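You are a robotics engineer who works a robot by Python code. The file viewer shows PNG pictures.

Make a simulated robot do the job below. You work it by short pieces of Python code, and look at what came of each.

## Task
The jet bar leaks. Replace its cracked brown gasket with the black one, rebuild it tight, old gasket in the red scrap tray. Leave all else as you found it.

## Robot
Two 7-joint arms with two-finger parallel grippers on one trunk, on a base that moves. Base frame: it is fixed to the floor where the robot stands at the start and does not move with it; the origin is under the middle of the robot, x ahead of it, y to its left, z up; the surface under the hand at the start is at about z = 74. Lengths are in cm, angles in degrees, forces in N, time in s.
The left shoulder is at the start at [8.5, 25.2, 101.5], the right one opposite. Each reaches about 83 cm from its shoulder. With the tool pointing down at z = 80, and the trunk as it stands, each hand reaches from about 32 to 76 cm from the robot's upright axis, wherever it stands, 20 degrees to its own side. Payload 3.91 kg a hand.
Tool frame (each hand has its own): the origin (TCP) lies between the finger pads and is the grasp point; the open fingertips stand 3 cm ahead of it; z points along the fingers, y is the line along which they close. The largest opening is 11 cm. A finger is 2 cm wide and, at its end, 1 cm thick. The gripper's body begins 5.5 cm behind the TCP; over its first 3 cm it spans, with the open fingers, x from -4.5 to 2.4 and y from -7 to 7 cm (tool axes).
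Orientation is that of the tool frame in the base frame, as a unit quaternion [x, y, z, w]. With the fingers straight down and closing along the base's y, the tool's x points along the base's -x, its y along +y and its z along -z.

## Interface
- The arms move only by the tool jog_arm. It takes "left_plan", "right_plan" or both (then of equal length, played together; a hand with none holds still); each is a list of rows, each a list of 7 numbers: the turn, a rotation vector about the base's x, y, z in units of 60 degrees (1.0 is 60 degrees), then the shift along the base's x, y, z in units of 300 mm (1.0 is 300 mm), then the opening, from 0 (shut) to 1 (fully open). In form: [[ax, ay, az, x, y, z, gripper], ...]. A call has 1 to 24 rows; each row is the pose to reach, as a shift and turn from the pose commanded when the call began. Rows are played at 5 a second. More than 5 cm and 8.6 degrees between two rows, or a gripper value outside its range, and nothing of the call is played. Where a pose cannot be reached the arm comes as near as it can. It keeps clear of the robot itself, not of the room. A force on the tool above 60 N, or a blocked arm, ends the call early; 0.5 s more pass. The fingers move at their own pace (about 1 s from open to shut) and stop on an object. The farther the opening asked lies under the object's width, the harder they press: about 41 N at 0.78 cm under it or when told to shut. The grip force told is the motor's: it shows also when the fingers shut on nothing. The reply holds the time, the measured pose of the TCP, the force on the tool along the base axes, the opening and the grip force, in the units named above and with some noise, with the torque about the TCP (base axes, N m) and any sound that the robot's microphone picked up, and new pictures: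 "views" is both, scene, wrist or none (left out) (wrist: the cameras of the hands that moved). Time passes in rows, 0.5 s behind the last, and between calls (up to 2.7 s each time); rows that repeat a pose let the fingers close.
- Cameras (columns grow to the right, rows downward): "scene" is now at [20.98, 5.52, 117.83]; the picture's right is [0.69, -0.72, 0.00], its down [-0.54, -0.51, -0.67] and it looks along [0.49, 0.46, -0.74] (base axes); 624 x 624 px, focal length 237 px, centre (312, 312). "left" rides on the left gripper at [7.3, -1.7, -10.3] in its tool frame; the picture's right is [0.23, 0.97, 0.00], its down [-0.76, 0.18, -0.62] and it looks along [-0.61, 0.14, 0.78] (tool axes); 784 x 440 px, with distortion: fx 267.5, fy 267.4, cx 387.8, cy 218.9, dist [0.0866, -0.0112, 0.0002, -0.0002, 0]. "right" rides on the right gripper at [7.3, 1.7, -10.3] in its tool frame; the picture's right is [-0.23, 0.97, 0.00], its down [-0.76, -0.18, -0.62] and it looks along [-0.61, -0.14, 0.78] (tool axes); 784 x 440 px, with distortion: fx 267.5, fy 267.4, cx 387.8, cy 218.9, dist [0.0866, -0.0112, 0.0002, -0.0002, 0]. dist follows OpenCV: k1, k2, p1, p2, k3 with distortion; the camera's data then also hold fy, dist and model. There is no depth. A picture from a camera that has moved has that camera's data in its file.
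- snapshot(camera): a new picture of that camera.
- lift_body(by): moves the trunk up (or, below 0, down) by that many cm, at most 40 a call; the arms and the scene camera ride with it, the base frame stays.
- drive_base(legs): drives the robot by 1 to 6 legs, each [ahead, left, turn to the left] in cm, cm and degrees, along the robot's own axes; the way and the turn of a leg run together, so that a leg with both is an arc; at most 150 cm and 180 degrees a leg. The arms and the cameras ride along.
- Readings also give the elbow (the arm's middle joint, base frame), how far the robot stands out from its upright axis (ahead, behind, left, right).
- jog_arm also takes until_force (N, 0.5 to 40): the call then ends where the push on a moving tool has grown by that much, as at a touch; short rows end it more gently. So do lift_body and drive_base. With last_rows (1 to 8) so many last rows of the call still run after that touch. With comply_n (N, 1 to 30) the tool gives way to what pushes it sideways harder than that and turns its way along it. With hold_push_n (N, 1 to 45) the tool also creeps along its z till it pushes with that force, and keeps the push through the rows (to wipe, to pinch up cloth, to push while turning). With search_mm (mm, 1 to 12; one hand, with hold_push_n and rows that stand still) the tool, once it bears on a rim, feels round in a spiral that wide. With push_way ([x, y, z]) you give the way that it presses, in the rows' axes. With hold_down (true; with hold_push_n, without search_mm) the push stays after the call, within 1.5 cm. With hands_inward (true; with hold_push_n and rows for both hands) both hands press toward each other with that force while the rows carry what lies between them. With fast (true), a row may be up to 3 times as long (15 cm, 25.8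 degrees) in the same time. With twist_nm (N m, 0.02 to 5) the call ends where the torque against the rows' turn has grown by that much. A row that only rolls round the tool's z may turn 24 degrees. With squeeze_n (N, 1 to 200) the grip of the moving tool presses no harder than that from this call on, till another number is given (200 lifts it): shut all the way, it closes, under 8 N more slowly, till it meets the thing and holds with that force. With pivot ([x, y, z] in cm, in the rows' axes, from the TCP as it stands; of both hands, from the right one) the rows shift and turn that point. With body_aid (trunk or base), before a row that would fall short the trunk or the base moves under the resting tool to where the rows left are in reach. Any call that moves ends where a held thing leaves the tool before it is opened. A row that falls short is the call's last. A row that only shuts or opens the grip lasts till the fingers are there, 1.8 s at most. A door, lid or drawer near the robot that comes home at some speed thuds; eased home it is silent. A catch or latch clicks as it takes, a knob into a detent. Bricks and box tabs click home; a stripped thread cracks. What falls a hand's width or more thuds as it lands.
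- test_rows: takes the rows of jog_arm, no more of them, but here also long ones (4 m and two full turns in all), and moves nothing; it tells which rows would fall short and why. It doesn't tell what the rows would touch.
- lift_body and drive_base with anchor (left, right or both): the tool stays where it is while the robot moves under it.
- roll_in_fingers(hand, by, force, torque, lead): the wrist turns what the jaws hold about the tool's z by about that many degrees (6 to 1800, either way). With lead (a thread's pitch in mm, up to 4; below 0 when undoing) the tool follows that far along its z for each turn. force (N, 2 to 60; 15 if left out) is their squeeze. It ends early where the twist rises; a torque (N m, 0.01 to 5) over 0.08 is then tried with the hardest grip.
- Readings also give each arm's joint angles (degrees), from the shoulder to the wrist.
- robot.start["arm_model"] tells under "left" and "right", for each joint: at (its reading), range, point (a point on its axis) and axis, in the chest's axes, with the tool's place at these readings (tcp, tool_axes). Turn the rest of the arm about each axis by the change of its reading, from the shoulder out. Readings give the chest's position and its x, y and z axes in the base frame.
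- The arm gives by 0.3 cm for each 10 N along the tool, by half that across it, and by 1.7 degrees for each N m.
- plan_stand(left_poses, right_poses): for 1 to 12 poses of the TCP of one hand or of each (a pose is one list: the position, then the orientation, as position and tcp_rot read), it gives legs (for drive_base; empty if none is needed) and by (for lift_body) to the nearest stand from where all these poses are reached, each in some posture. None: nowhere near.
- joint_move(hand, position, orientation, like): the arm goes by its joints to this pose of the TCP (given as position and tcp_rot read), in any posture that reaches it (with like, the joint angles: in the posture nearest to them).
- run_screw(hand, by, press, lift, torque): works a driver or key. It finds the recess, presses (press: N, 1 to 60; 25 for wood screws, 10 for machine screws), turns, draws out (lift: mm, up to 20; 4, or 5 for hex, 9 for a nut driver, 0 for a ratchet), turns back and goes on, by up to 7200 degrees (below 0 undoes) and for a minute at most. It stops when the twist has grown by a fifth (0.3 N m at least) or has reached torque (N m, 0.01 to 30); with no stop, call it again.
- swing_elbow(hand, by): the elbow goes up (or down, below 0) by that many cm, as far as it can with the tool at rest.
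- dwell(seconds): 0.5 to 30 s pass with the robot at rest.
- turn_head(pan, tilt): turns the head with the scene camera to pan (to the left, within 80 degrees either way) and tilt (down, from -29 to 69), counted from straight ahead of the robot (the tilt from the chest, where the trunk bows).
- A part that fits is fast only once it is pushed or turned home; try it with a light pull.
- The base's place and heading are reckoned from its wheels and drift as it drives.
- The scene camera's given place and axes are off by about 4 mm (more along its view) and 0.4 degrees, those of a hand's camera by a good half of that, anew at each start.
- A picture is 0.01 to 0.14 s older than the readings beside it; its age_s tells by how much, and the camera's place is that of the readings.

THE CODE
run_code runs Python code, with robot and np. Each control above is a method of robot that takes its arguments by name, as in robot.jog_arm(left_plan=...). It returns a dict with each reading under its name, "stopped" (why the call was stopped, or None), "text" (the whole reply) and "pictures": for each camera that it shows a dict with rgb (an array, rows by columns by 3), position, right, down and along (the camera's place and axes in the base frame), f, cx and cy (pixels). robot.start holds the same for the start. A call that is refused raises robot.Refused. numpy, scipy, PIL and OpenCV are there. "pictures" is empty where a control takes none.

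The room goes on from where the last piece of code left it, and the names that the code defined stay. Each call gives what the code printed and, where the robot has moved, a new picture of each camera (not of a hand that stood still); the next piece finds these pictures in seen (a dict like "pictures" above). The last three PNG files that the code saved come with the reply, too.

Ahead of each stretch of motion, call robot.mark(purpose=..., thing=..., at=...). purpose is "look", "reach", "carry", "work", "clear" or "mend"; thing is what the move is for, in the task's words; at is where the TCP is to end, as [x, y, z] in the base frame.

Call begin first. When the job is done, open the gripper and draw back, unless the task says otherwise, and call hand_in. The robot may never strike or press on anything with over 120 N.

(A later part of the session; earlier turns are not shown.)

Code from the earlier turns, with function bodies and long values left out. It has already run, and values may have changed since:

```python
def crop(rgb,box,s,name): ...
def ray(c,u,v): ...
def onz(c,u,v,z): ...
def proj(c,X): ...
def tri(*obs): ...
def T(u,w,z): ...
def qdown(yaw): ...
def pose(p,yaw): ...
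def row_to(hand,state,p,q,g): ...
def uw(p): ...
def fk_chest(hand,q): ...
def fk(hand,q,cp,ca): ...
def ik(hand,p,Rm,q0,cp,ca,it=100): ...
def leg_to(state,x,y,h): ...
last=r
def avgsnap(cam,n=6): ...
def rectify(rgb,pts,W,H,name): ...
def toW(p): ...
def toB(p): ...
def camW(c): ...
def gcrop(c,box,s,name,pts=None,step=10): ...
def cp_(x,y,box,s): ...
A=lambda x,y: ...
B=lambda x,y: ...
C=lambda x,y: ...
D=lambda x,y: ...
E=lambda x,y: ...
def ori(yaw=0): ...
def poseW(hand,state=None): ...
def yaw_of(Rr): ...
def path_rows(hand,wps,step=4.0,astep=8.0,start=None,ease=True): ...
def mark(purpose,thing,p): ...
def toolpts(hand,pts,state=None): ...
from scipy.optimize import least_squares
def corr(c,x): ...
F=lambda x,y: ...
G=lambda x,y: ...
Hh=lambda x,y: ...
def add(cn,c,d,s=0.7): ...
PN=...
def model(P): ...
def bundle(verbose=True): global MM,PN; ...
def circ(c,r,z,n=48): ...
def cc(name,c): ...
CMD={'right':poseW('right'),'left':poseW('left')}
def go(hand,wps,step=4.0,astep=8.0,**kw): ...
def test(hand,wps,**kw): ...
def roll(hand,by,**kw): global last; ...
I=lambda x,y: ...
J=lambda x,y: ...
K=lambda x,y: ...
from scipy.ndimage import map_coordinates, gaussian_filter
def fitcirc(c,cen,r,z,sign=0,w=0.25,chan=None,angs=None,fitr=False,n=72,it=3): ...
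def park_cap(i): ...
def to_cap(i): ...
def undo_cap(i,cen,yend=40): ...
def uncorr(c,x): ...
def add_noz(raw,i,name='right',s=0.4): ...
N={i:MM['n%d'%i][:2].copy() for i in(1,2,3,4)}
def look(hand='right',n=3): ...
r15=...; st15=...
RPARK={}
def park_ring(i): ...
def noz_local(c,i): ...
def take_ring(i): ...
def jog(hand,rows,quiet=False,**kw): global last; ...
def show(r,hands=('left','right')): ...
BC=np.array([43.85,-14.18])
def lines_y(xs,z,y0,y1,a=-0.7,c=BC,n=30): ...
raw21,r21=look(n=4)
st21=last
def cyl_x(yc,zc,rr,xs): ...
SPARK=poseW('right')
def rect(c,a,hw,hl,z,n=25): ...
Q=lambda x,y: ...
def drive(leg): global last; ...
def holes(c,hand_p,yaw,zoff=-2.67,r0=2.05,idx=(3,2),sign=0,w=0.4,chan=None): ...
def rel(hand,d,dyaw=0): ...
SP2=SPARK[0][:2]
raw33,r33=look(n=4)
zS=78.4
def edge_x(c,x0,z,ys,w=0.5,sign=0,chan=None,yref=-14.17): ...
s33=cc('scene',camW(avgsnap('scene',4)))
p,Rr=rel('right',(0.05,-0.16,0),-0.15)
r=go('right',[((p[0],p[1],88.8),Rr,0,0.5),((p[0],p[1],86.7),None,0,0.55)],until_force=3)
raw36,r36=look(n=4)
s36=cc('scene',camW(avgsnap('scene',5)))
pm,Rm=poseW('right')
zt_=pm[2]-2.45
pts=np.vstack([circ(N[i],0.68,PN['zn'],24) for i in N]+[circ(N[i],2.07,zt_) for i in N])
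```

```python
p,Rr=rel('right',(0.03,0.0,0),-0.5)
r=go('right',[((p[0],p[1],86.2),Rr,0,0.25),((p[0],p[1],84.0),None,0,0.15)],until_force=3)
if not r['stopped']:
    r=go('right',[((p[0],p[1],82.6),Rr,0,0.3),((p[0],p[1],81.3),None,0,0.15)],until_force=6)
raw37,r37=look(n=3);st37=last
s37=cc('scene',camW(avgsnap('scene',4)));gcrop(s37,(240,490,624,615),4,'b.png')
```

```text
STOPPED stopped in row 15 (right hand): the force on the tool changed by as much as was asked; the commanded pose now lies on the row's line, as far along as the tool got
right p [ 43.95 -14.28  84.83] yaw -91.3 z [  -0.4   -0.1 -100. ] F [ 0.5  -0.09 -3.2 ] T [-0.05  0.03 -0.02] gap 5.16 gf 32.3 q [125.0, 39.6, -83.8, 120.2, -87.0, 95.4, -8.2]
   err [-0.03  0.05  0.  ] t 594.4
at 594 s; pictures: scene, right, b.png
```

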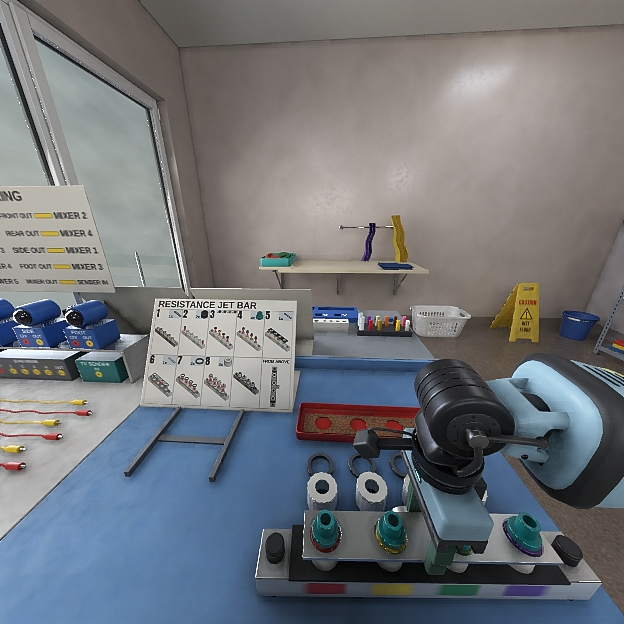

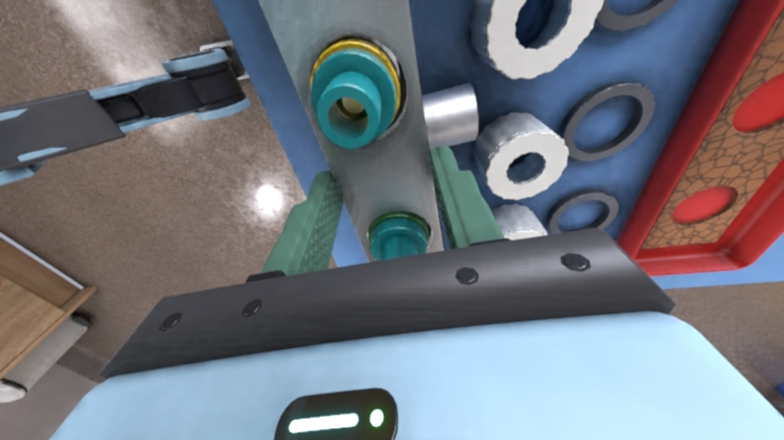

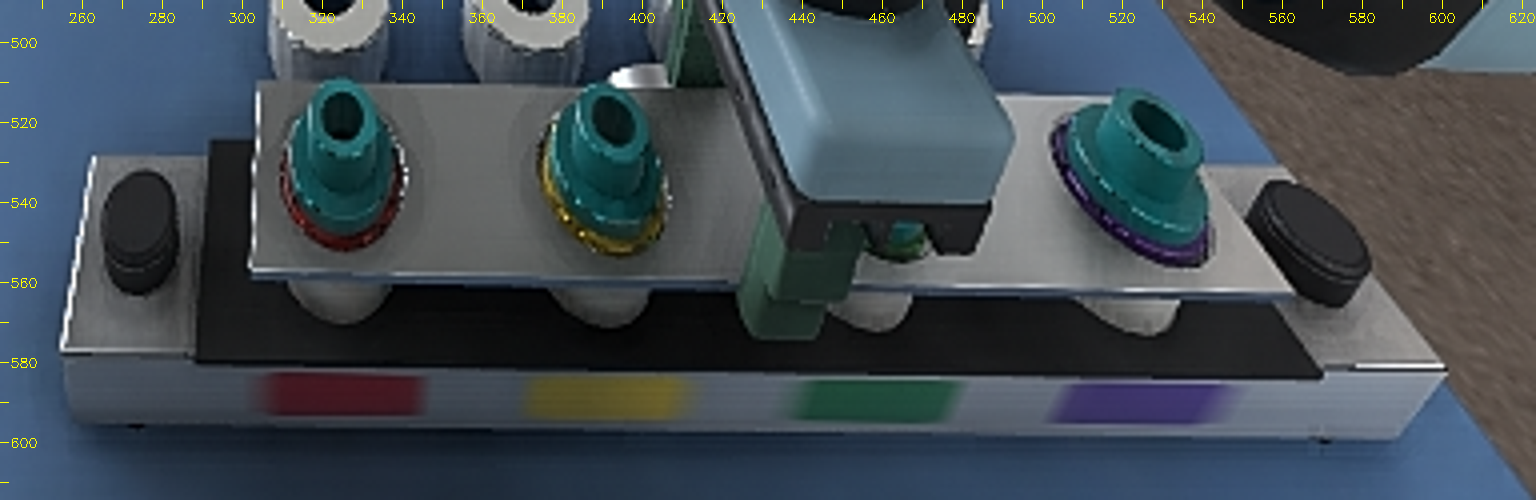

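```python
pm,Rm=poseW('right');zt_=pm[2]-2.45
print('hand noz3 outer',fitcirc(r37,N[3],1.04,PN['zn'],0,w=0.25,fitr=True,chan=(0,1,0)),'inner',fitcirc(r37,N[3],0.68,PN['zn'],1,w=0.25,chan=(-1,1,0)))
print('edges',edge_x(r37,lambda y:41.25+0.015*(y+14),zt_,np.r_[-21:-17.5:0.3,-12.5:-7:0.3],w=0.4),edge_x(r37,lambda y:46.43+0.015*(y+14),zt_,np.r_[-21:-17.5:0.3,-12.5:-7:0.3],w=0.4))
for i in(4,3,1): print('scene',i,fitcirc(s37,N[i],0.68,PN['zn'],1,w=0.25))
print('strip front',edge_x(s37,lambda y:41.25+0.02*(y+14),zt_,np.r_[-29:-19:0.5,-10:1:0.5],sign=1,w=.35),'back',edge_x(s37,lambda y:46.48+0.02*(y+14),zt_,np.r_[-29:-25:0.5,-10:1:0.5],sign=-1))
pts=np.vstack([circ(N[i],0.68,PN['zn'],24) for i in N]+[circ(N[i],2.07,zt_) for i in N])
gcrop(r37,(290,20,460,270),5,'b.png',pts)
gcrop(s37,(290,500,430,570),10,'c.png',pts)
```

```text
hand noz3 outer (array([43.96, -9.99]), 1.031, 0.013, 71) inner (array([43.96, -9.97]), 0.68, 0.011, 72)
edges (41.486, -0.76, 0.019) (46.569, -1.19, 0.009)
scene 4 (array([44.09, -1.34]), 0.68, 0.011, 70)
scene 3 (array([43.92, -9.92]), 0.68, 0.013, 66)
scene 1 (array([ 43.72, -27.1 ]), 0.68, 0.013, 72)
strip front (41.24, -0.7, 0.028) back (46.504, -1.18, 0.019)
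at 594 s; pictures: b.png, c.png
```

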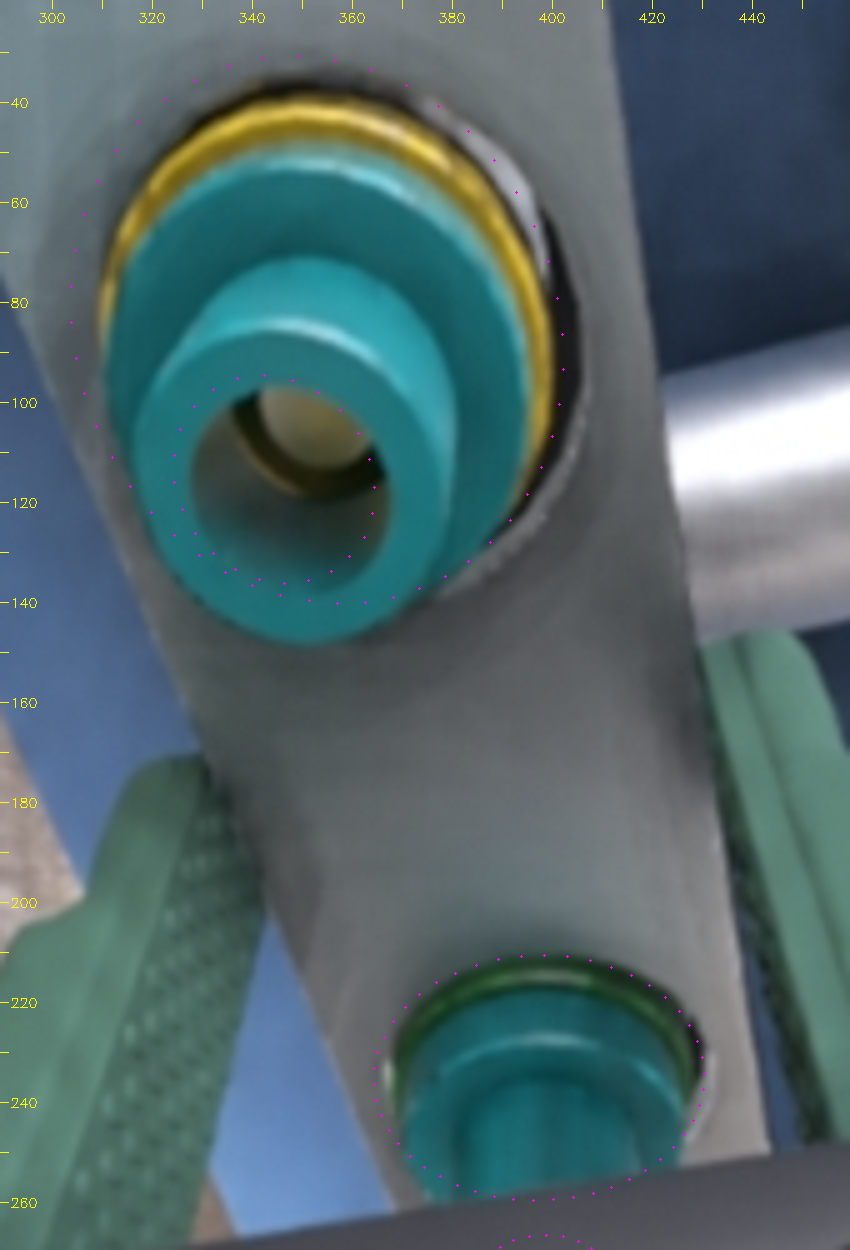

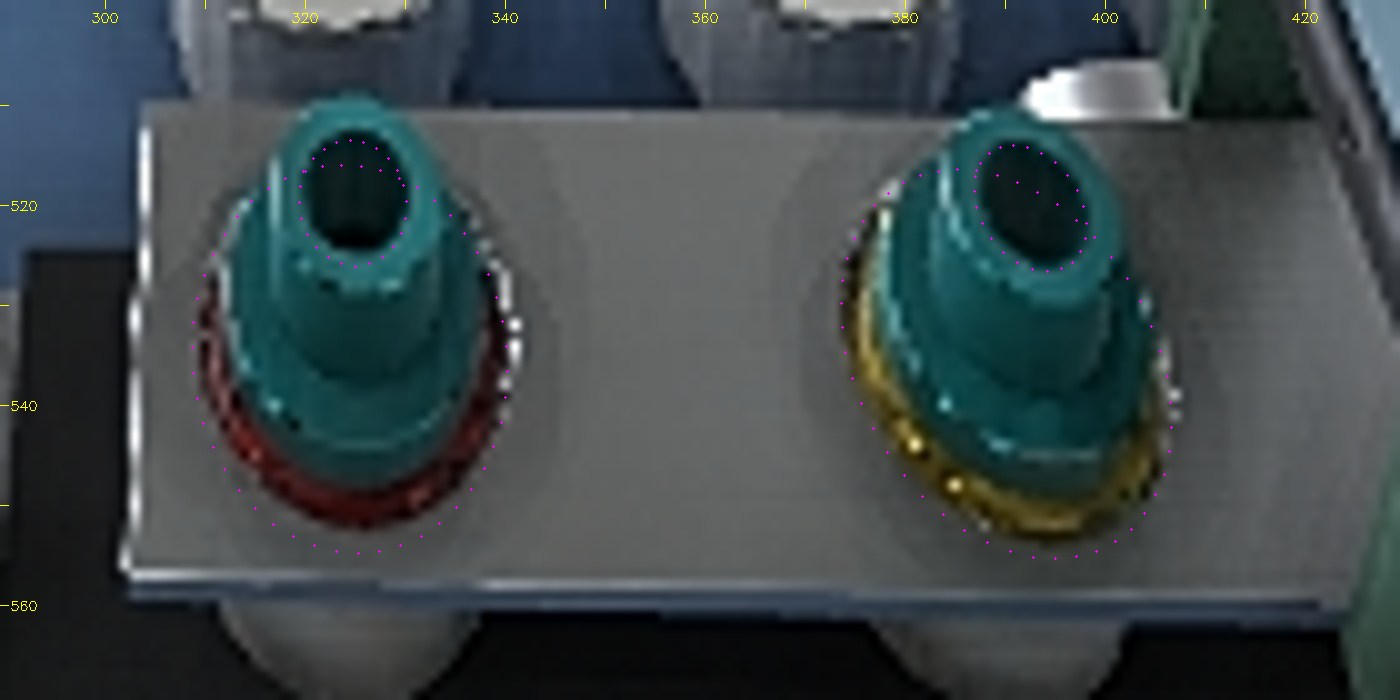

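```python
p,Rr=rel('right',(-0.11,0.04,0),0.4)
r=go('right',[((p[0],p[1],p[2]+0.1),Rr,0),((p[0],p[1],p[2]+0.1),Rr,0),((p[0],p[1],84.0),None,0,0.12)],until_force=3)
if not r['stopped']:
    r=go('right',[((p[0],p[1],82.6),Rr,0,0.3),((p[0],p[1],81.3),None,0,0.15)],until_force=6)
raw37,r37=look(n=3);st37=last
s37=cc('scene',camW(avgsnap('scene',4)));gcrop(s37,(240,490,624,615),4,'b.png')
```

```text
right p [ 43.76 -14.28  83.97] yaw -90.9 z [  -0.2   -0.2 -100. ] F [ 0.46  0.89 -3.8 ] T [-0.01  0.01  0.  ] gap 5.16 gf 32.6 q [124.1, 39.6, -84.3, 120.4, -88.2, 94.8, -8.5]
   err [-0.11  0.01 -0.03] t 596.7
STOPPED stopped in row 13 (right hand): the force on the tool changed by as much as was asked; the commanded pose now lies on the row's line, as far along as the tool got
right p [ 44.02 -14.3   81.9 ] yaw -90.9 z [   0.     0.2 -100. ] F [ 0.02 -0.22 -2.3 ] T [-0.03 -0.02  0.01] gap 5.16 gf 33.2 q [121.8, 39.8, -85.6, 120.7, -91.2, 93.3, -8.6]
   err [ 0.15 -0.01  0.  ] t 599.8
at 600 s; pictures: scene, right, b.png
```

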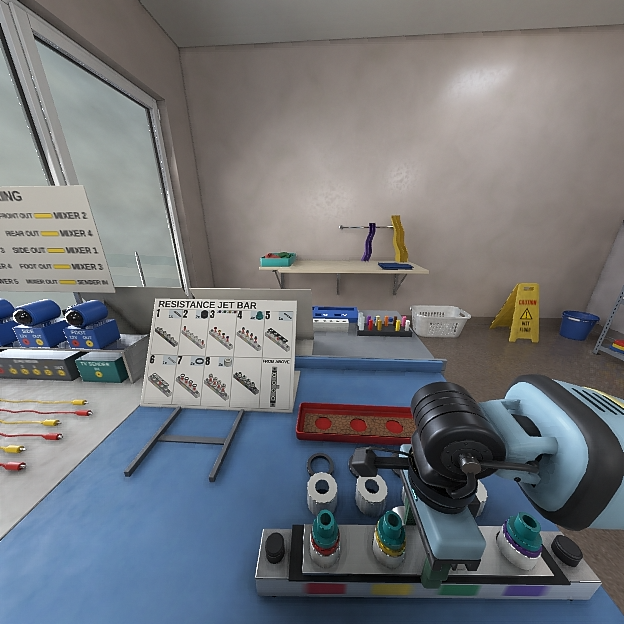

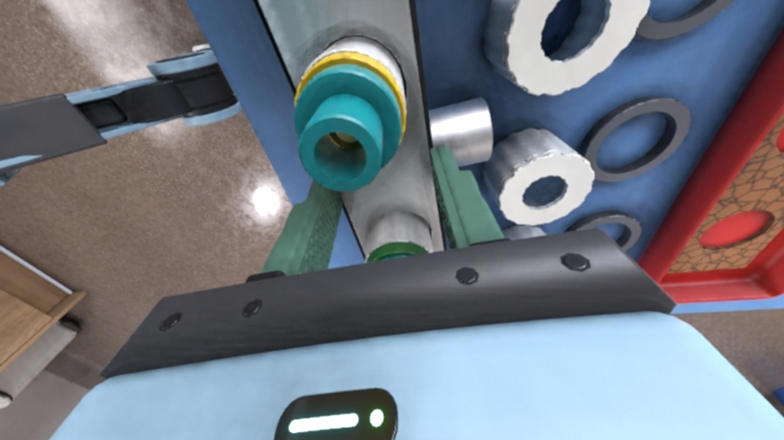

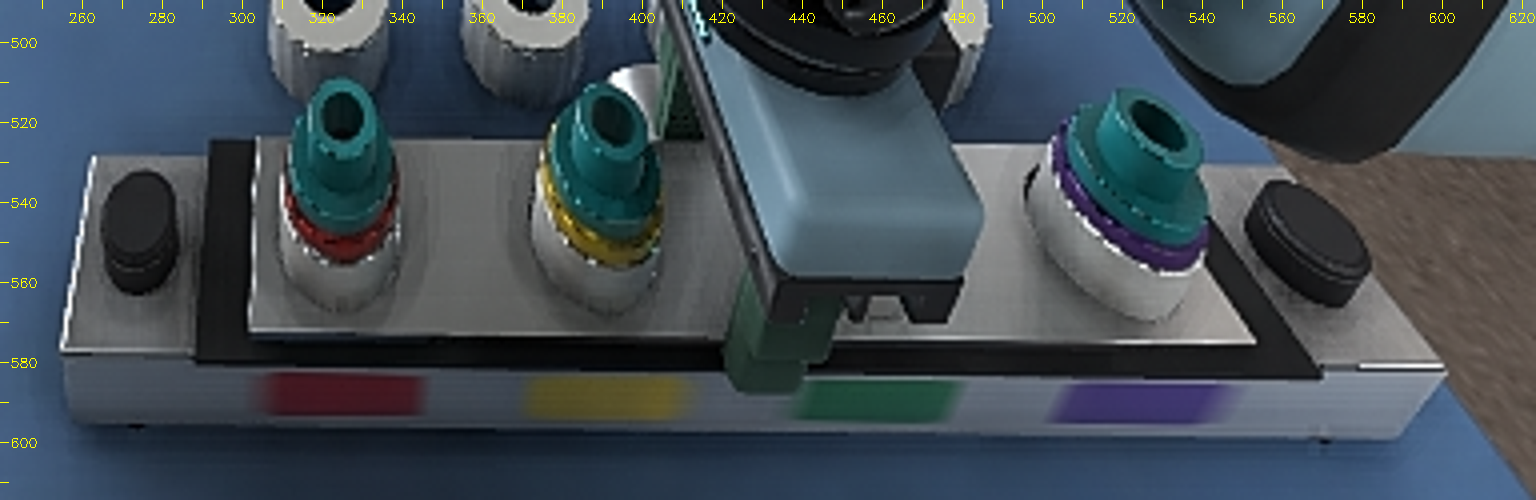

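```python
p=CMD['right'][0].copy();q=RPARK[4][:2]
mark("reach","ring of the jet bar",(*q,77))
r=go('right',[(p,None,5.7),(p,None,6.4),(p+[0,0,1.5],None,6.8),(p+[0,0,5],None,6.8),((45.5,-12.8,90),ori(-75),6.8),((51,-8,90),ori(-44),6.8),((57.5,-3,86.5),ori(-13),6.8),((*q,82.5),ori(0),6.8),((*q,78.2),None,6.8,2.2)])
raw38,r38=look(n=3);st38=last
RT=74.65
print(fitcirc(r38,q,2.72,RT,0,w=0.35,fitr=True,chan=(-1,0,1)),fitcirc(r38,q,2.05,RT,0,w=0.3,fitr=True))
gcrop(r38,(290,90,480,250),5,'a.png',np.vstack([circ(q,2.72,RT),circ(q,2.05,RT),circ(q,2.05,74.0)]))
s38=cc('scene',camW(avgsnap('scene',4)));gcrop(s38,(240,490,624,615),4,'b.png',[MM[k]+[0,0,.2] for k in MM if k[0] in 'sg'])
```

```text
right p [59.45 -1.32 78.27] yaw 0.3 z [  -0.4   -0.5 -100. ] F [ 0.84 -0.33  0.  ] T [ 0.03 -0.    0.  ] gap 6.8 gf 0.0 q [119.7, 7.5, -86.9, 68.4, -96.1, 90.4, -119.7]
   err [ 0.05 -0.06  0.07] t 604.1
(array([59.55, -1.31]), 2.747, 0.015, 71) (array([59.58, -1.31]), 2.068, 0.001, 71)
at 604 s; pictures: scene, right, a.png, b.png
```

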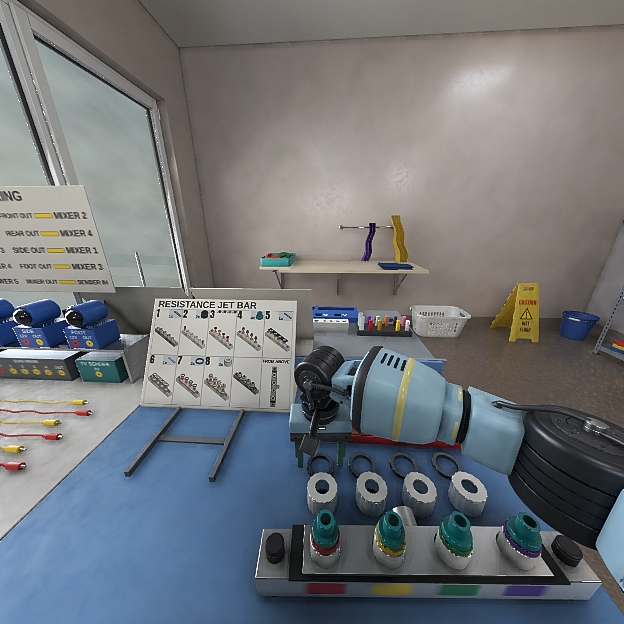

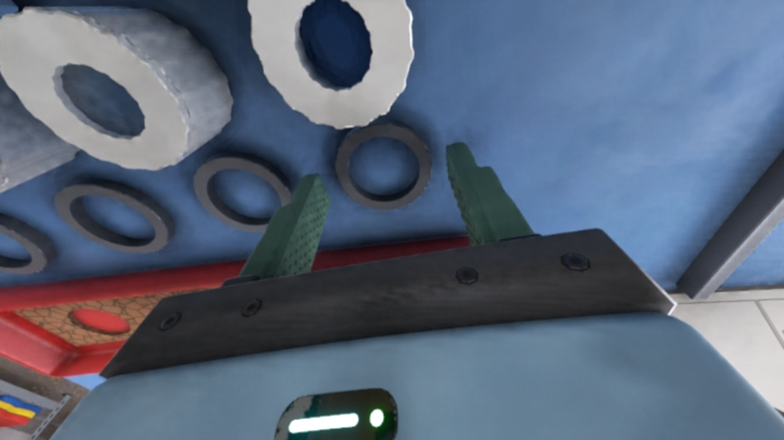

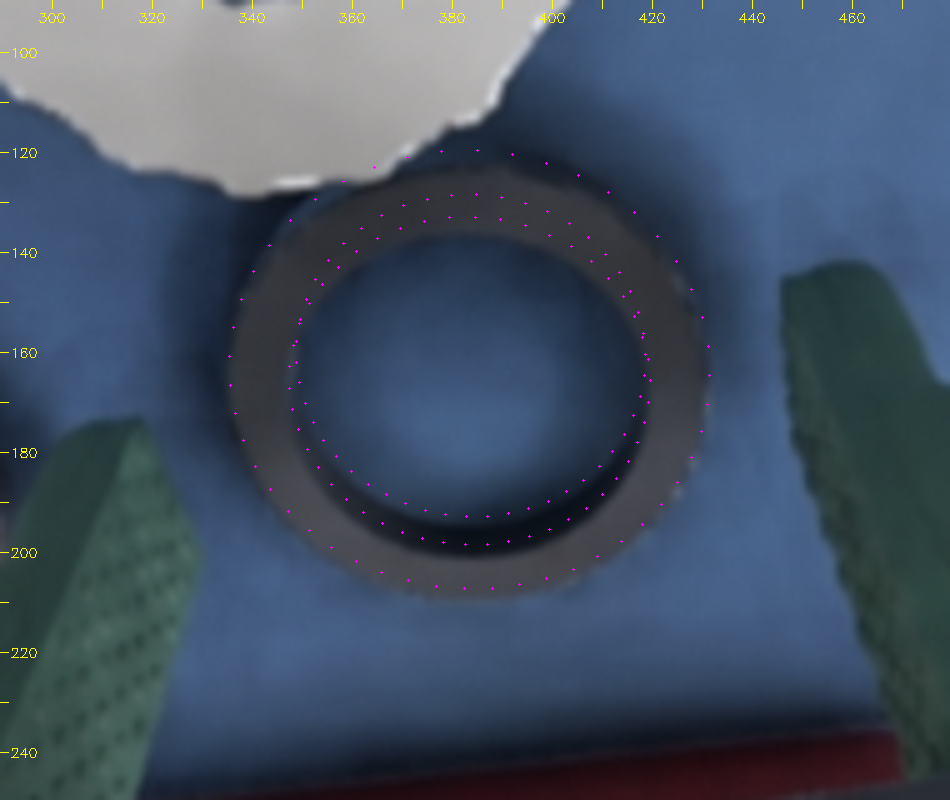

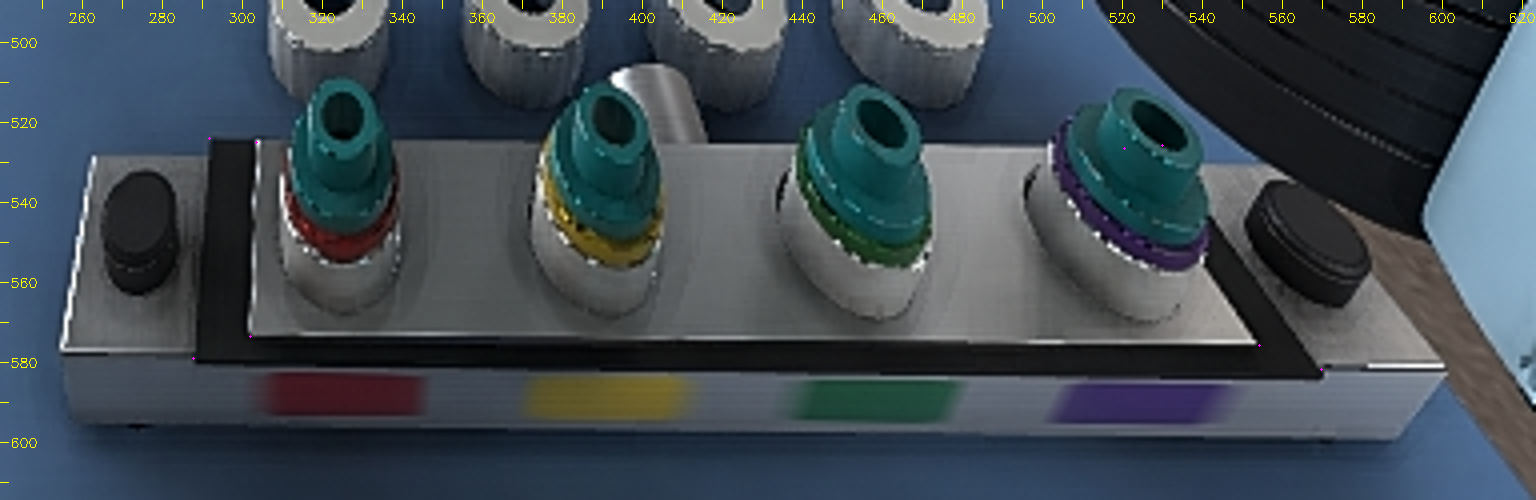

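```python
def grab_ring(i,c):
    q=RPARK[i][:2]
    a=fitcirc(c,q,2.07,RT,0,w=0.35);a=fitcirc(c,a[0],2.07,RT,0,w=0.2,fitr=True);pm=poseW('right')[0];print('ring',a,'hand',pm)
    d=a[0]-pm[:2]
    if np.linalg.norm(d)>0.5 or abs(a[1]-2.07)>0.1: print('CHECK');return None
    p=CMD['right'][0].copy();p[:2]+=0.7*d
    r=go('right',[((*p[:2],76.4),None,6.6,0.17)],until_force=2.5)
    if not r['stopped'] or poseW('right')[0][2]>77.3: print('CHECK');return None
    p=CMD['right'][0].copy()+[0,0,0.03]
    r=go('right',[(p,None,5.9),(p,None,0),(p,None,0),(p,None,0)],squeeze_n=12)
    if not 5.2<r['right_finger_gap']<5.6: print('CHECK');return None
    y=N[i][1];mark("carry","ring of the jet bar",(*N[i],82.4))
    r=go('right',[(p+[0,0,1],None,0),(p+[0,0,5],None,0),((56.5,y,86.5),None,0),((50,y,90.2),None,0),((45.5,y,90.4),None,0),((*N[i],89.6),None,0,1),((*N[i],86.8),None,0,0.95)])
    return r
def ring_offset(i,name='a.png'):
    raw,c=look(n=4);pm,Rm=poseW('right');z=pm[2]-3+0.62
    ro=fitcirc(c,pm[:2],2.73,z,0,w=0.3,angs=np.r_[-65:66:4,-110:-95:4,95:110:4]);ri=fitcirc(c,ro[0],2.07,z,0,w=0.2,angs=np.r_[100:261:4])
    both=(ro[0]+ri[0])/2
    nz=fitcirc(c,N[i],0.68,PN['zn'],1,w=0.3);nz=fitcirc(c,nz[0],0.68,PN['zn'],1,w=0.15,chan=(-.5,1,0));no=fitcirc(c,nz[0],1.04,PN['zn'],0,w=0.15,chan=(0,1,0),angs=np.r_[-100:101:5])
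    print('ring outer',ro,'inner',ri,'nozzle',nz,no,'hand',pm)
    gcrop(c,(310,105,460,240),6,name,np.vstack([circ(both,2.73,z),circ(both,2.07,z),circ(nz[0],0.68,PN['zn'],24),circ(nz[0],1.66,83.35)]))
    return nz[0]-both
r=grab_ring(4,r38)
if r is not None:
    d=ring_offset(4);print(d)
    z=st15['right_position'][2]-3+0.62;pm=poseW('right',st15)[0]
    print('ref',fitcirc(r15,pm[:2],2.73,z,0,w=0.3,angs=np.r_[-65:66:4,-110:-95:4,95:110:4]),fitcirc(r15,pm[:2],2.07,z,0,w=0.2,angs=np.r_[100:261:4]),noz_local(r15,1))
```

```text
ring (array([59.58, -1.31]), 2.069, 0.009, 68) hand [59.45 -1.32 78.27]
STOPPED stopped in row 10 (right hand): the force on the tool changed by as much as was asked; the commanded pose now lies on the row's line, as far along as the tool got
right p [59.39 -1.21 77.05] yaw 0.2 z [  -0.2   -0.4 -100. ] F [-0.11  0.8   0.6 ] T [ 0.   -0.04 -0.02] gap 6.72 gf 0.0 q [118.6, 7.4, -87.5, 68.1, -96.8, 89.3, -119.8]
   err [-0.07  0.05 -0.  ] t 606.5
right p [59.38 -1.19 77.04] yaw 0.2 z [  -0.2   -0.4 -100. ] F [-0.46 -0.89  0.5 ] T [ 0.01  0.02 -0.01] gap 5.43 gf 9.9 q [118.6, 7.4, -87.5, 68.1, -96.8, 89.3, -119.8]
  > right_mean force: [0.17, 0.02, 0.19]
   err [-0.07  0.06 -0.04] t 608.0
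right p [43.98 -1.15 86.53] yaw 0.2 z [  -0.2   -0.4 -100. ] F [ 0.04  0.09 -0.8 ] T [ 0.    0.   -0.04] gap 5.43 gf 9.4 q [129.1, 16.7, -84.4, 106.9, -84.7, 95.5, -89.8]
   err [ 0.02  0.14 -0.27] t 611.0
ring outer (array([44.  , -1.18]), 2.73, 0.016, 39) inner (array([44.18, -1.12]), 2.07, 0.035, 38) nozzle (array([44.04, -1.24]), 0.68, 0.008, 72) (array([44.06, -1.2 ]), 1.04, 0.022, 41) hand [43.98 -1.15 86.53]
[-0.05 -0.09]
ref (array([ 43.59, -27.04]), 2.73, 0.016, 40) (array([ 43.8 , -27.09]), 2.07, 0.061, 39) (array([ 43.7 , -27.07]), 0.68, 0.0, 72)
at 611 s; pictures: scene, right, a.png
```

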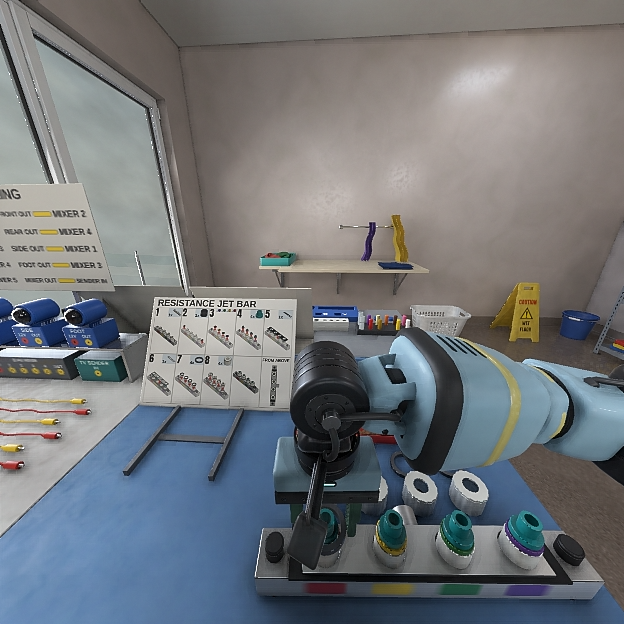

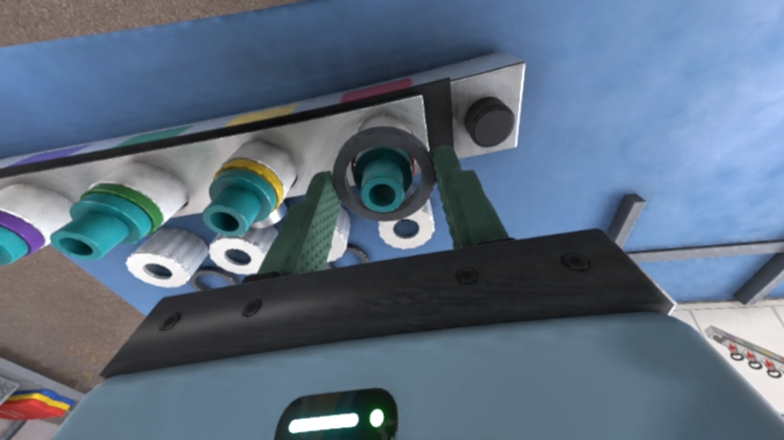

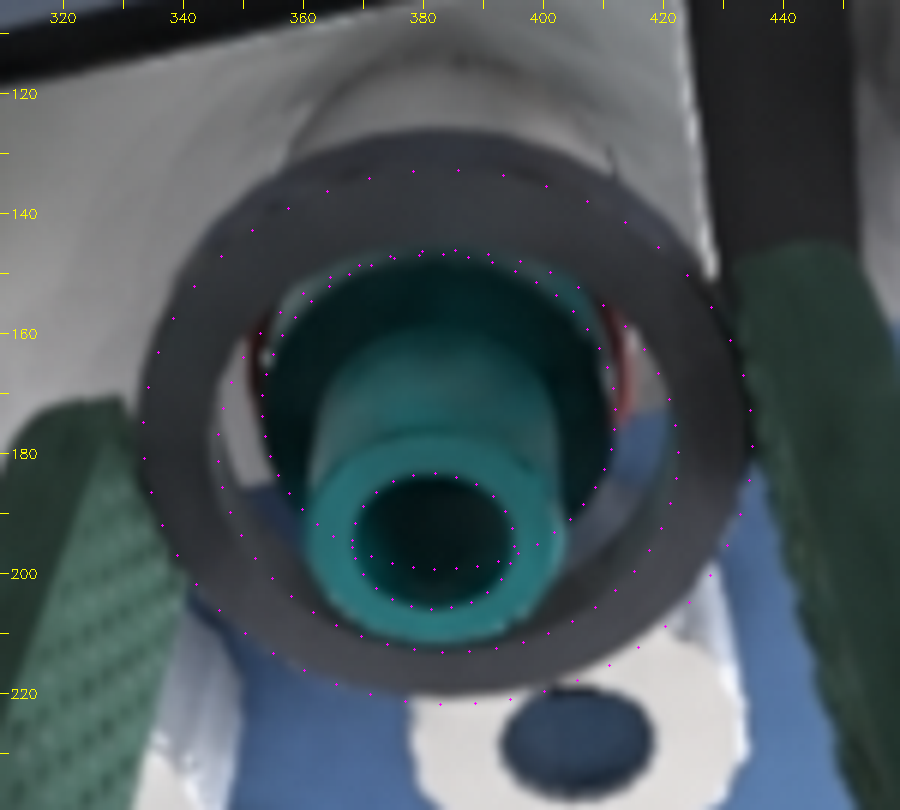

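```python
def ring_offset(i,name='a.png'):
    raw,c=look(n=4);pm,Rm=poseW('right');z=pm[2]-3+0.62
    ro=fitcirc(c,pm[:2],2.73,z,0,w=0.3,angs=np.r_[-65:66:4,-110:-95:4,95:110:4]);rb=fitcirc(c,ro[0],2.73,z-0.62,0,w=0.25,angs=np.r_[125:236:4])
    both=np.array([(ro[0][0]+rb[0][0])/2,ro[0][1]])
    nz=fitcirc(c,N[i],0.68,PN['zn'],1,w=0.3);nz=fitcirc(c,nz[0],0.68,PN['zn'],1,w=0.15,chan=(-.5,1,0))
    print('ring far',ro,'near',rb,'nozzle',nz,'hand',pm)
    gcrop(c,(310,105,460,240),5,name,np.vstack([circ(both,2.73,z),circ(both,2.07,z),circ(nz[0],0.68,PN['zn'],24)]))
    return nz[0]-both
def seat_ring(d):
    p,Rr=rel('right',(0.8*d[0],0.8*d[1],0))
    r=go('right',[((p[0],p[1],86.2),Rr,0,0.3),((p[0],p[1],84.2),None,0,0.2),((p[0],p[1],83),None,0,0.4),((p[0],p[1],81.9),None,0,0.16)],until_force=2.5)
    return r
d=ring_offset(4);print(d)
r=seat_ring(d)
```

```text
ring far (array([44.  , -1.18]), 2.73, 0.022, 40) near (array([43.97, -1.16]), 2.73, 0.001, 28) nozzle (array([44.04, -1.24]), 0.68, 0.008, 72) hand [43.98 -1.15 86.53]
[ 0.05 -0.06]
STOPPED stopped in row 22 (right hand): the force on the tool changed by as much as was asked; the commanded pose now lies on the row's line, as far along as the tool got
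right p [44.   -1.31 82.36] yaw 0.2 z [  -0.2   -0.4 -100. ] F [ 0.41 -0.05  0.6 ] T [-0.03 -0.02 -0.01] gap 5.43 gf 9.4 q [125.1, 17.1, -87.5, 107.8, -89.6, 92.6, -89.7]
   err [-0.    0.03  0.  ] t 615.9
at 616 s; pictures: scene, right, a.png
```

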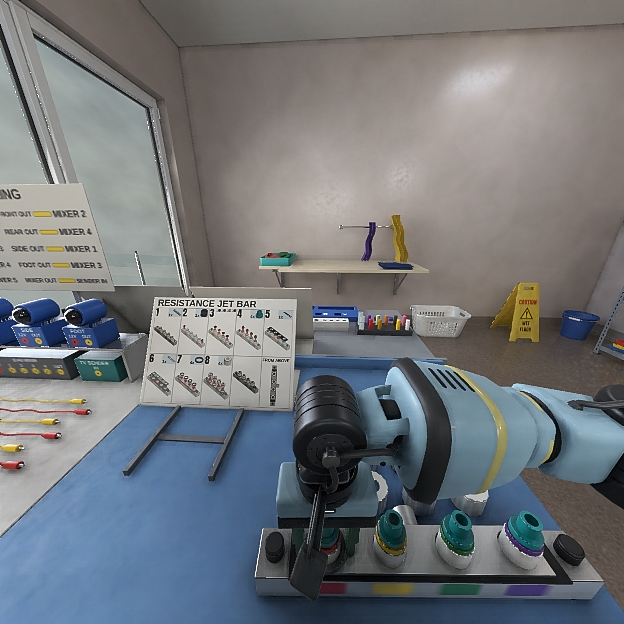

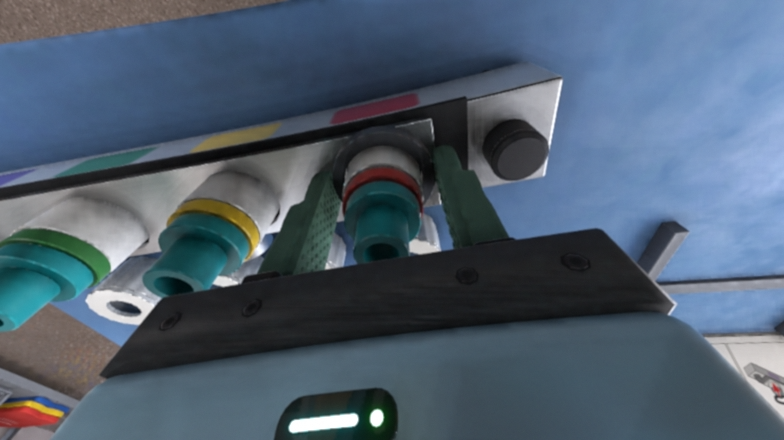

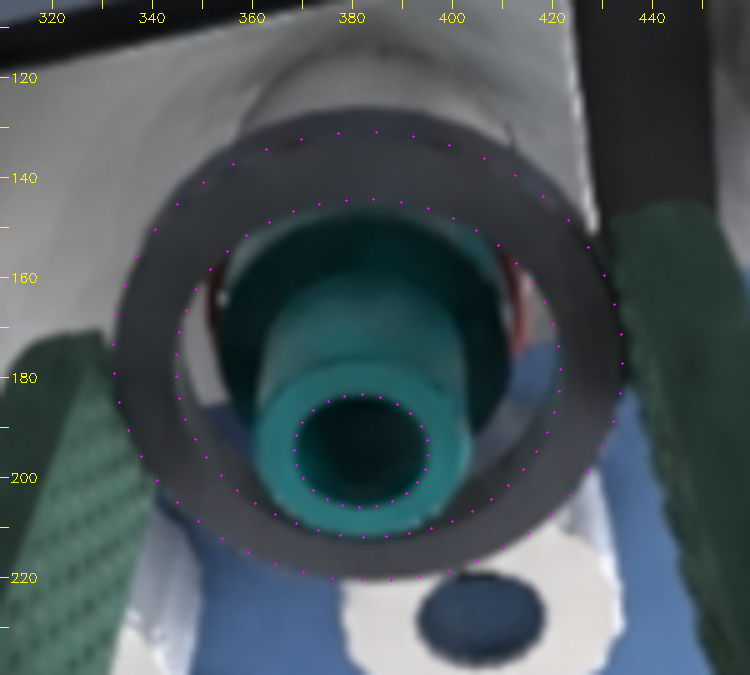

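```python
def put_ring(i):
    p=CMD['right'][0].copy();q=RPARK[i][:2]+[0.12,-0.04];y0=p[1];y=q[1]
    mark("reach","ring of the jet bar",(*q,77))
    go('right',[(p,None,6.0),(p,None,6.6),(p+[0,0,1.5],None,6.6),(p+[0,0,5],None,6.6),((45.3,y0*.9+y*.1,90),None,6.6),((50.5,y0*.5+y*.5,89.8),None,6.6),((57,y0*.1+y*.9,86),None,6.7),((*q,82.3),ori(0),6.7),((*q,78.2),None,6.7,2.1)],quiet=True)
    raw,c=look(n=3)
    r=grab_ring(i,c)
    if r is None: return False
    d=ring_offset(i,'ring%d.png'%i);print('d',d)
    if np.linalg.norm(d)>0.35: print('CHECK');return False
    r=seat_ring(d)
    return bool(r['stopped']) and poseW('right')[0][2]<82.6
ok=put_ring(3);print(ok)
```

```text
ring (array([59.4 , -9.94]), 2.057, 0.008, 68) hand [59.41 -9.83 78.19]
STOPPED stopped in row 10 (right hand): the force on the tool changed by as much as was asked; the commanded pose now lies on the row's line, as far along as the tool got
right p [59.54 -9.78 77.06] yaw 0.2 z [  -0.2   -0.1 -100. ] F [-0.72  0.07  1.7 ] T [ 0.02 -0.02 -0.01] gap 6.63 gf 0.0 q [119.9, 20.8, -88.8, 78.6, -95.1, 88.4, -122.6]
   err [ 0.04  0.07 -0.  ] t 621.9
right p [59.54 -9.76 77.06] yaw 0.2 z [  -0.2   -0.1 -100. ] F [ 0.02 -0.22  0.7 ] T [0.01 0.05 0.03] gap 5.45 gf 10.9 q [119.9, 20.8, -88.8, 78.7, -95.1, 88.4, -122.6]
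  > right_mean force: [0.01, 0.03, 0.25]
   err [ 0.03  0.08 -0.03] t 623.5
right p [43.99 -9.94 86.55] yaw 0.2 z [  -0.2   -0.4 -100. ] F [ 0.06 -0.13  0.5 ] T [-0.01  0.01  0.03] gap 5.45 gf 10.5 q [127.6, 31.5, -82.3, 116.5, -84.6, 97.2, -95.0]
   err [ 0.12 -0.07 -0.25] t 626.6
ring far (array([43.89, -9.82]), 2.73, 0.016, 40) near (array([43.86, -9.81]), 2.73, 0.0, 28) nozzle (array([43.87, -9.91]), 0.68, 0.007, 72) hand [43.99 -9.94 86.55]
d [-0.01 -0.1 ]
STOPPED stopped in row 21 (right hand): the force on the tool changed by as much as was asked; the commanded pose now lies on the row's line, as far along as the tool got
right p [ 43.93 -10.01  82.43] yaw 0.2 z [  -0.2   -0.1 -100. ] F [ 1.23 -1.24  0.6 ] T [ 0.01 -0.03  0.01] gap 5.45 gf 10.6 q [123.3, 32.1, -85.1, 117.6, -90.0, 94.3, -95.0]
   err [ 0.07 -0.05  0.  ] t 631.4
True
at 631 s; pictures: scene, right, ring3.png
```

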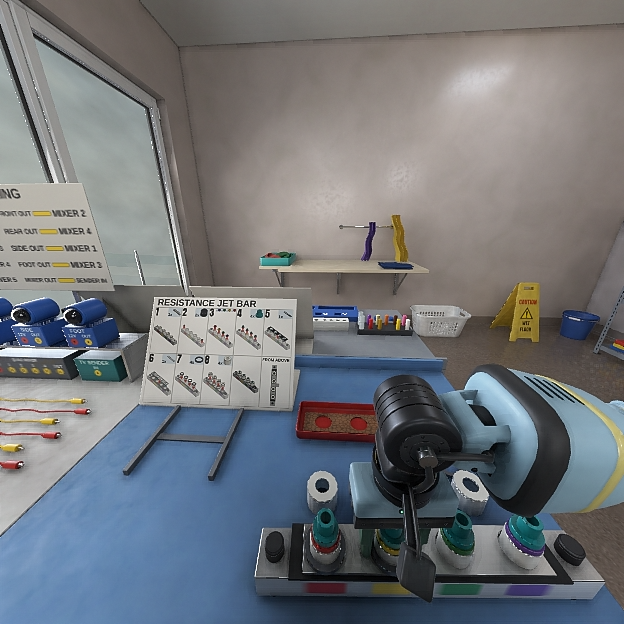

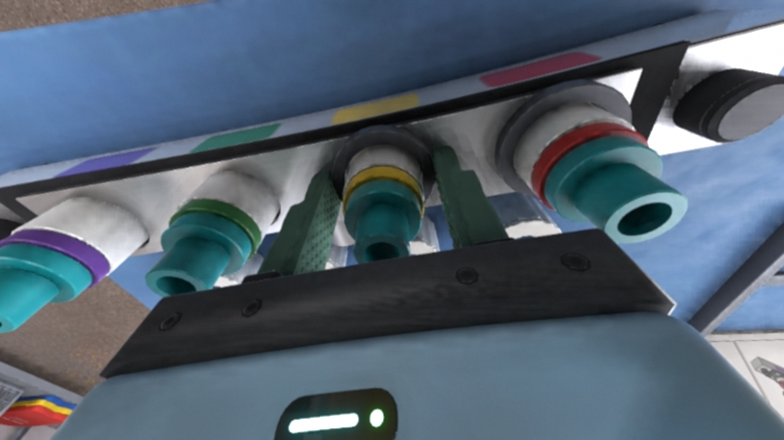

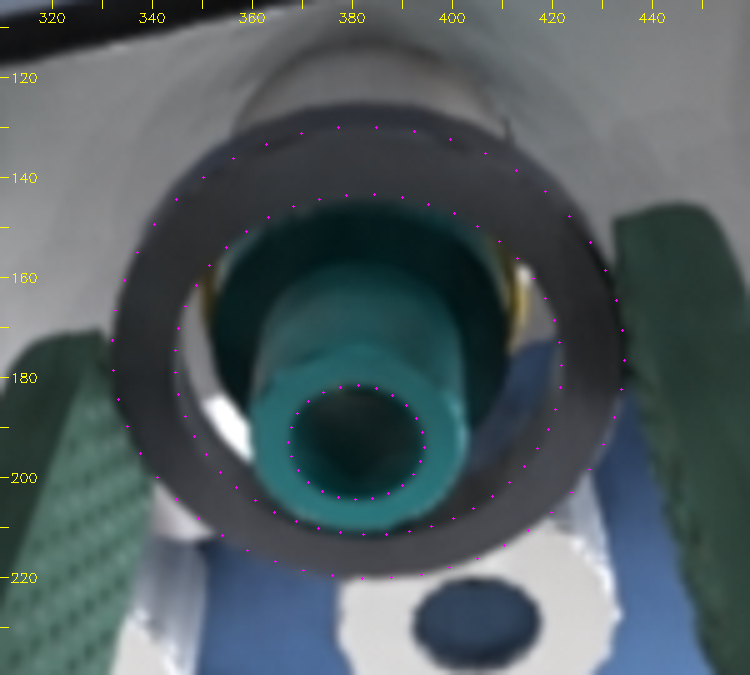

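```python
ok=put_ring(2);print(ok)
if ok: ok=put_ring(1);print(ok)
```

```text
ring (array([ 59.39, -18.47]), 2.062, 0.001, 71) hand [ 59.51 -18.29  78.08]
STOPPED stopped in row 9 (right hand): the force on the tool changed by as much as was asked; the commanded pose now lies on the row's line, as far along as the tool got
right p [ 59.43 -18.55  76.97] yaw 0.2 z [  -0.2   -0.1 -100. ] F [-0.48  0.41  1.1 ] T [ 0.02 -0.03 -0.01] gap 6.61 gf 0.1 q [118.4, 32.8, -85.7, 84.6, -96.2, 89.8, -128.9]
   err [-0.06 -0.09  0.01] t 637.2
right p [ 59.43 -18.54  76.97] yaw 0.2 z [  -0.1   -0.3 -100. ] F [0.16 0.69 0.5 ] T [-0.01  0.02  0.03] gap 5.43 gf 10.4 q [118.4, 32.8, -85.7, 84.6, -96.1, 89.8, -128.9]
  > right_mean force: [-0.11, -0.12, 0.07]
   err [-0.07 -0.08 -0.02] t 638.8
right p [ 43.76 -18.54  86.85] yaw 0.2 z [  -0.2   -0.1 -100. ] F [-0.22 -0.56 -0.3 ] T [-0.03 -0.01 -0.01] gap 5.43 gf 10.5 q [125.9, 46.5, -78.7, 122.2, -83.8, 99.7, -104.2]
   err [-0.02 -0.08  0.05] t 641.7
ring far (array([ 43.64, -18.63]), 2.73, 0.036, 40) near (array([ 43.65, -18.59]), 2.73, 0.001, 28) nozzle (array([ 43.69, -18.48]), 0.68, 0.008, 72) hand [ 43.76 -18.54  86.85]
d [0.05 0.15]
STOPPED stopped in row 11 (right hand): the force on the tool changed by as much as was asked; the commanded pose now lies on the row's line, as far along as the tool got
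right p [ 43.85 -18.21  84.92] yaw 0.2 z [  -0.1   -0.3 -100. ] F [ 0.02 -0.76  0.5 ] T [-0.04 -0.04  0.01] gap 5.43 gf 10.6 q [123.7, 46.3, -79.8, 122.7, -86.6, 98.2, -104.0]
   err [0.03 0.13 0.  ] t 644.5
False
at 644 s; pictures: scene, right, ring2.png
```

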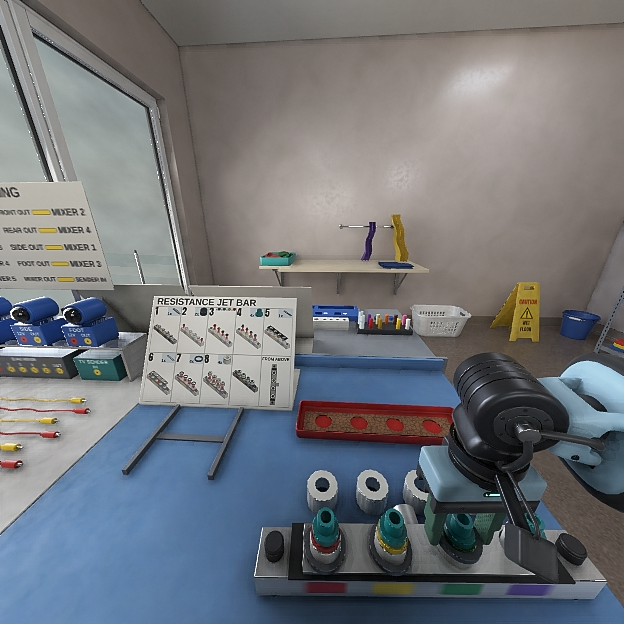

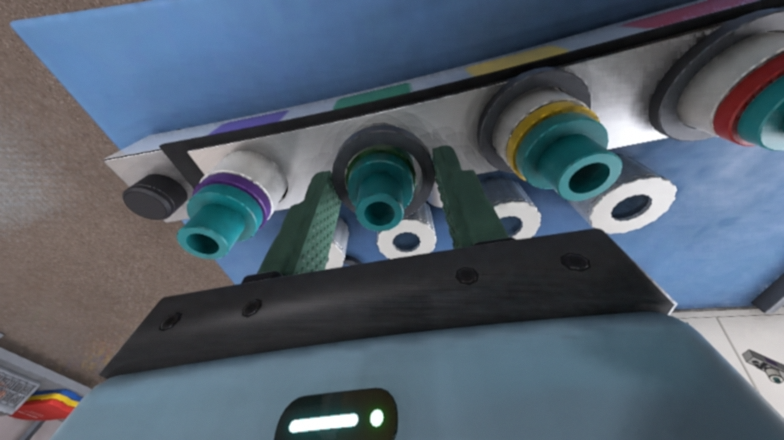

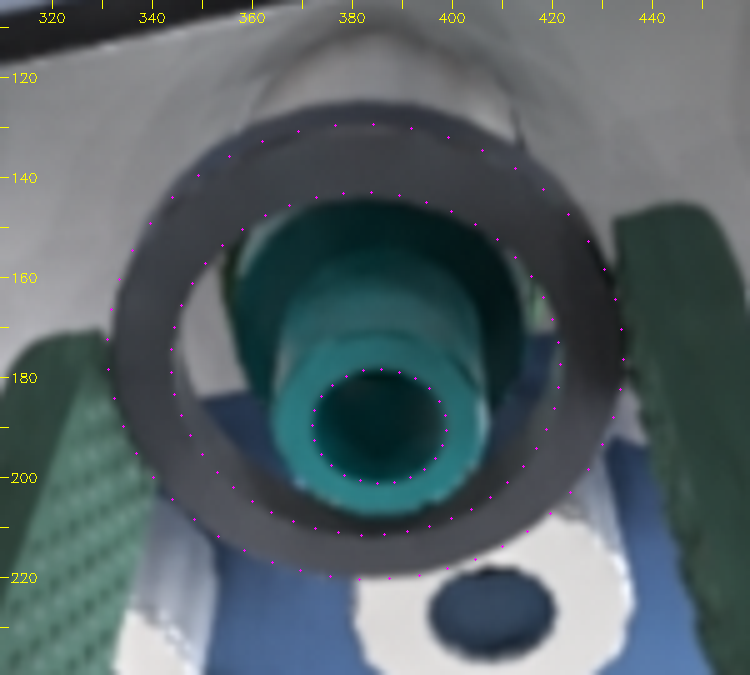

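```python
d=ring_offset(2);print(d)
if np.linalg.norm(d)<0.4:
    p,Rr=rel('right',(0.7*d[0],0.7*d[1],0))
    r=go('right',[(p+[0,0,0.1],Rr,0),(p+[0,0,0.1],Rr,0),((p[0],p[1],84.2),None,0,0.15),((p[0],p[1],83),None,0,0.4),((p[0],p[1],81.9),None,0,0.16)],until_force=2.5)
```

```text
ring far (array([ 43.86, -18.31]), 2.73, 0.061, 32) near (array([ 43.89, -18.28]), 2.73, 0.013, 28) nozzle (array([ 43.9 , -18.42]), 0.68, 0.007, 72) hand [ 43.85 -18.21  84.92]
[ 0.02 -0.12]
STOPPED stopped in row 17 (right hand): the force on the tool changed by as much as was asked; the commanded pose now lies on the row's line, as far along as the tool got
right p [ 43.89 -18.39  82.53] yaw 0.2 z [  -0.1   -0.3 -100. ] F [-1.   -0.36  0.  ] T [-0.02  0.02  0.01] gap 5.43 gf 10.0 q [120.8, 46.7, -81.2, 123.0, -90.0, 96.3, -104.4]
   err [0.06 0.03 0.  ] t 648.3
at 648 s; pictures: scene, right, a.png
```

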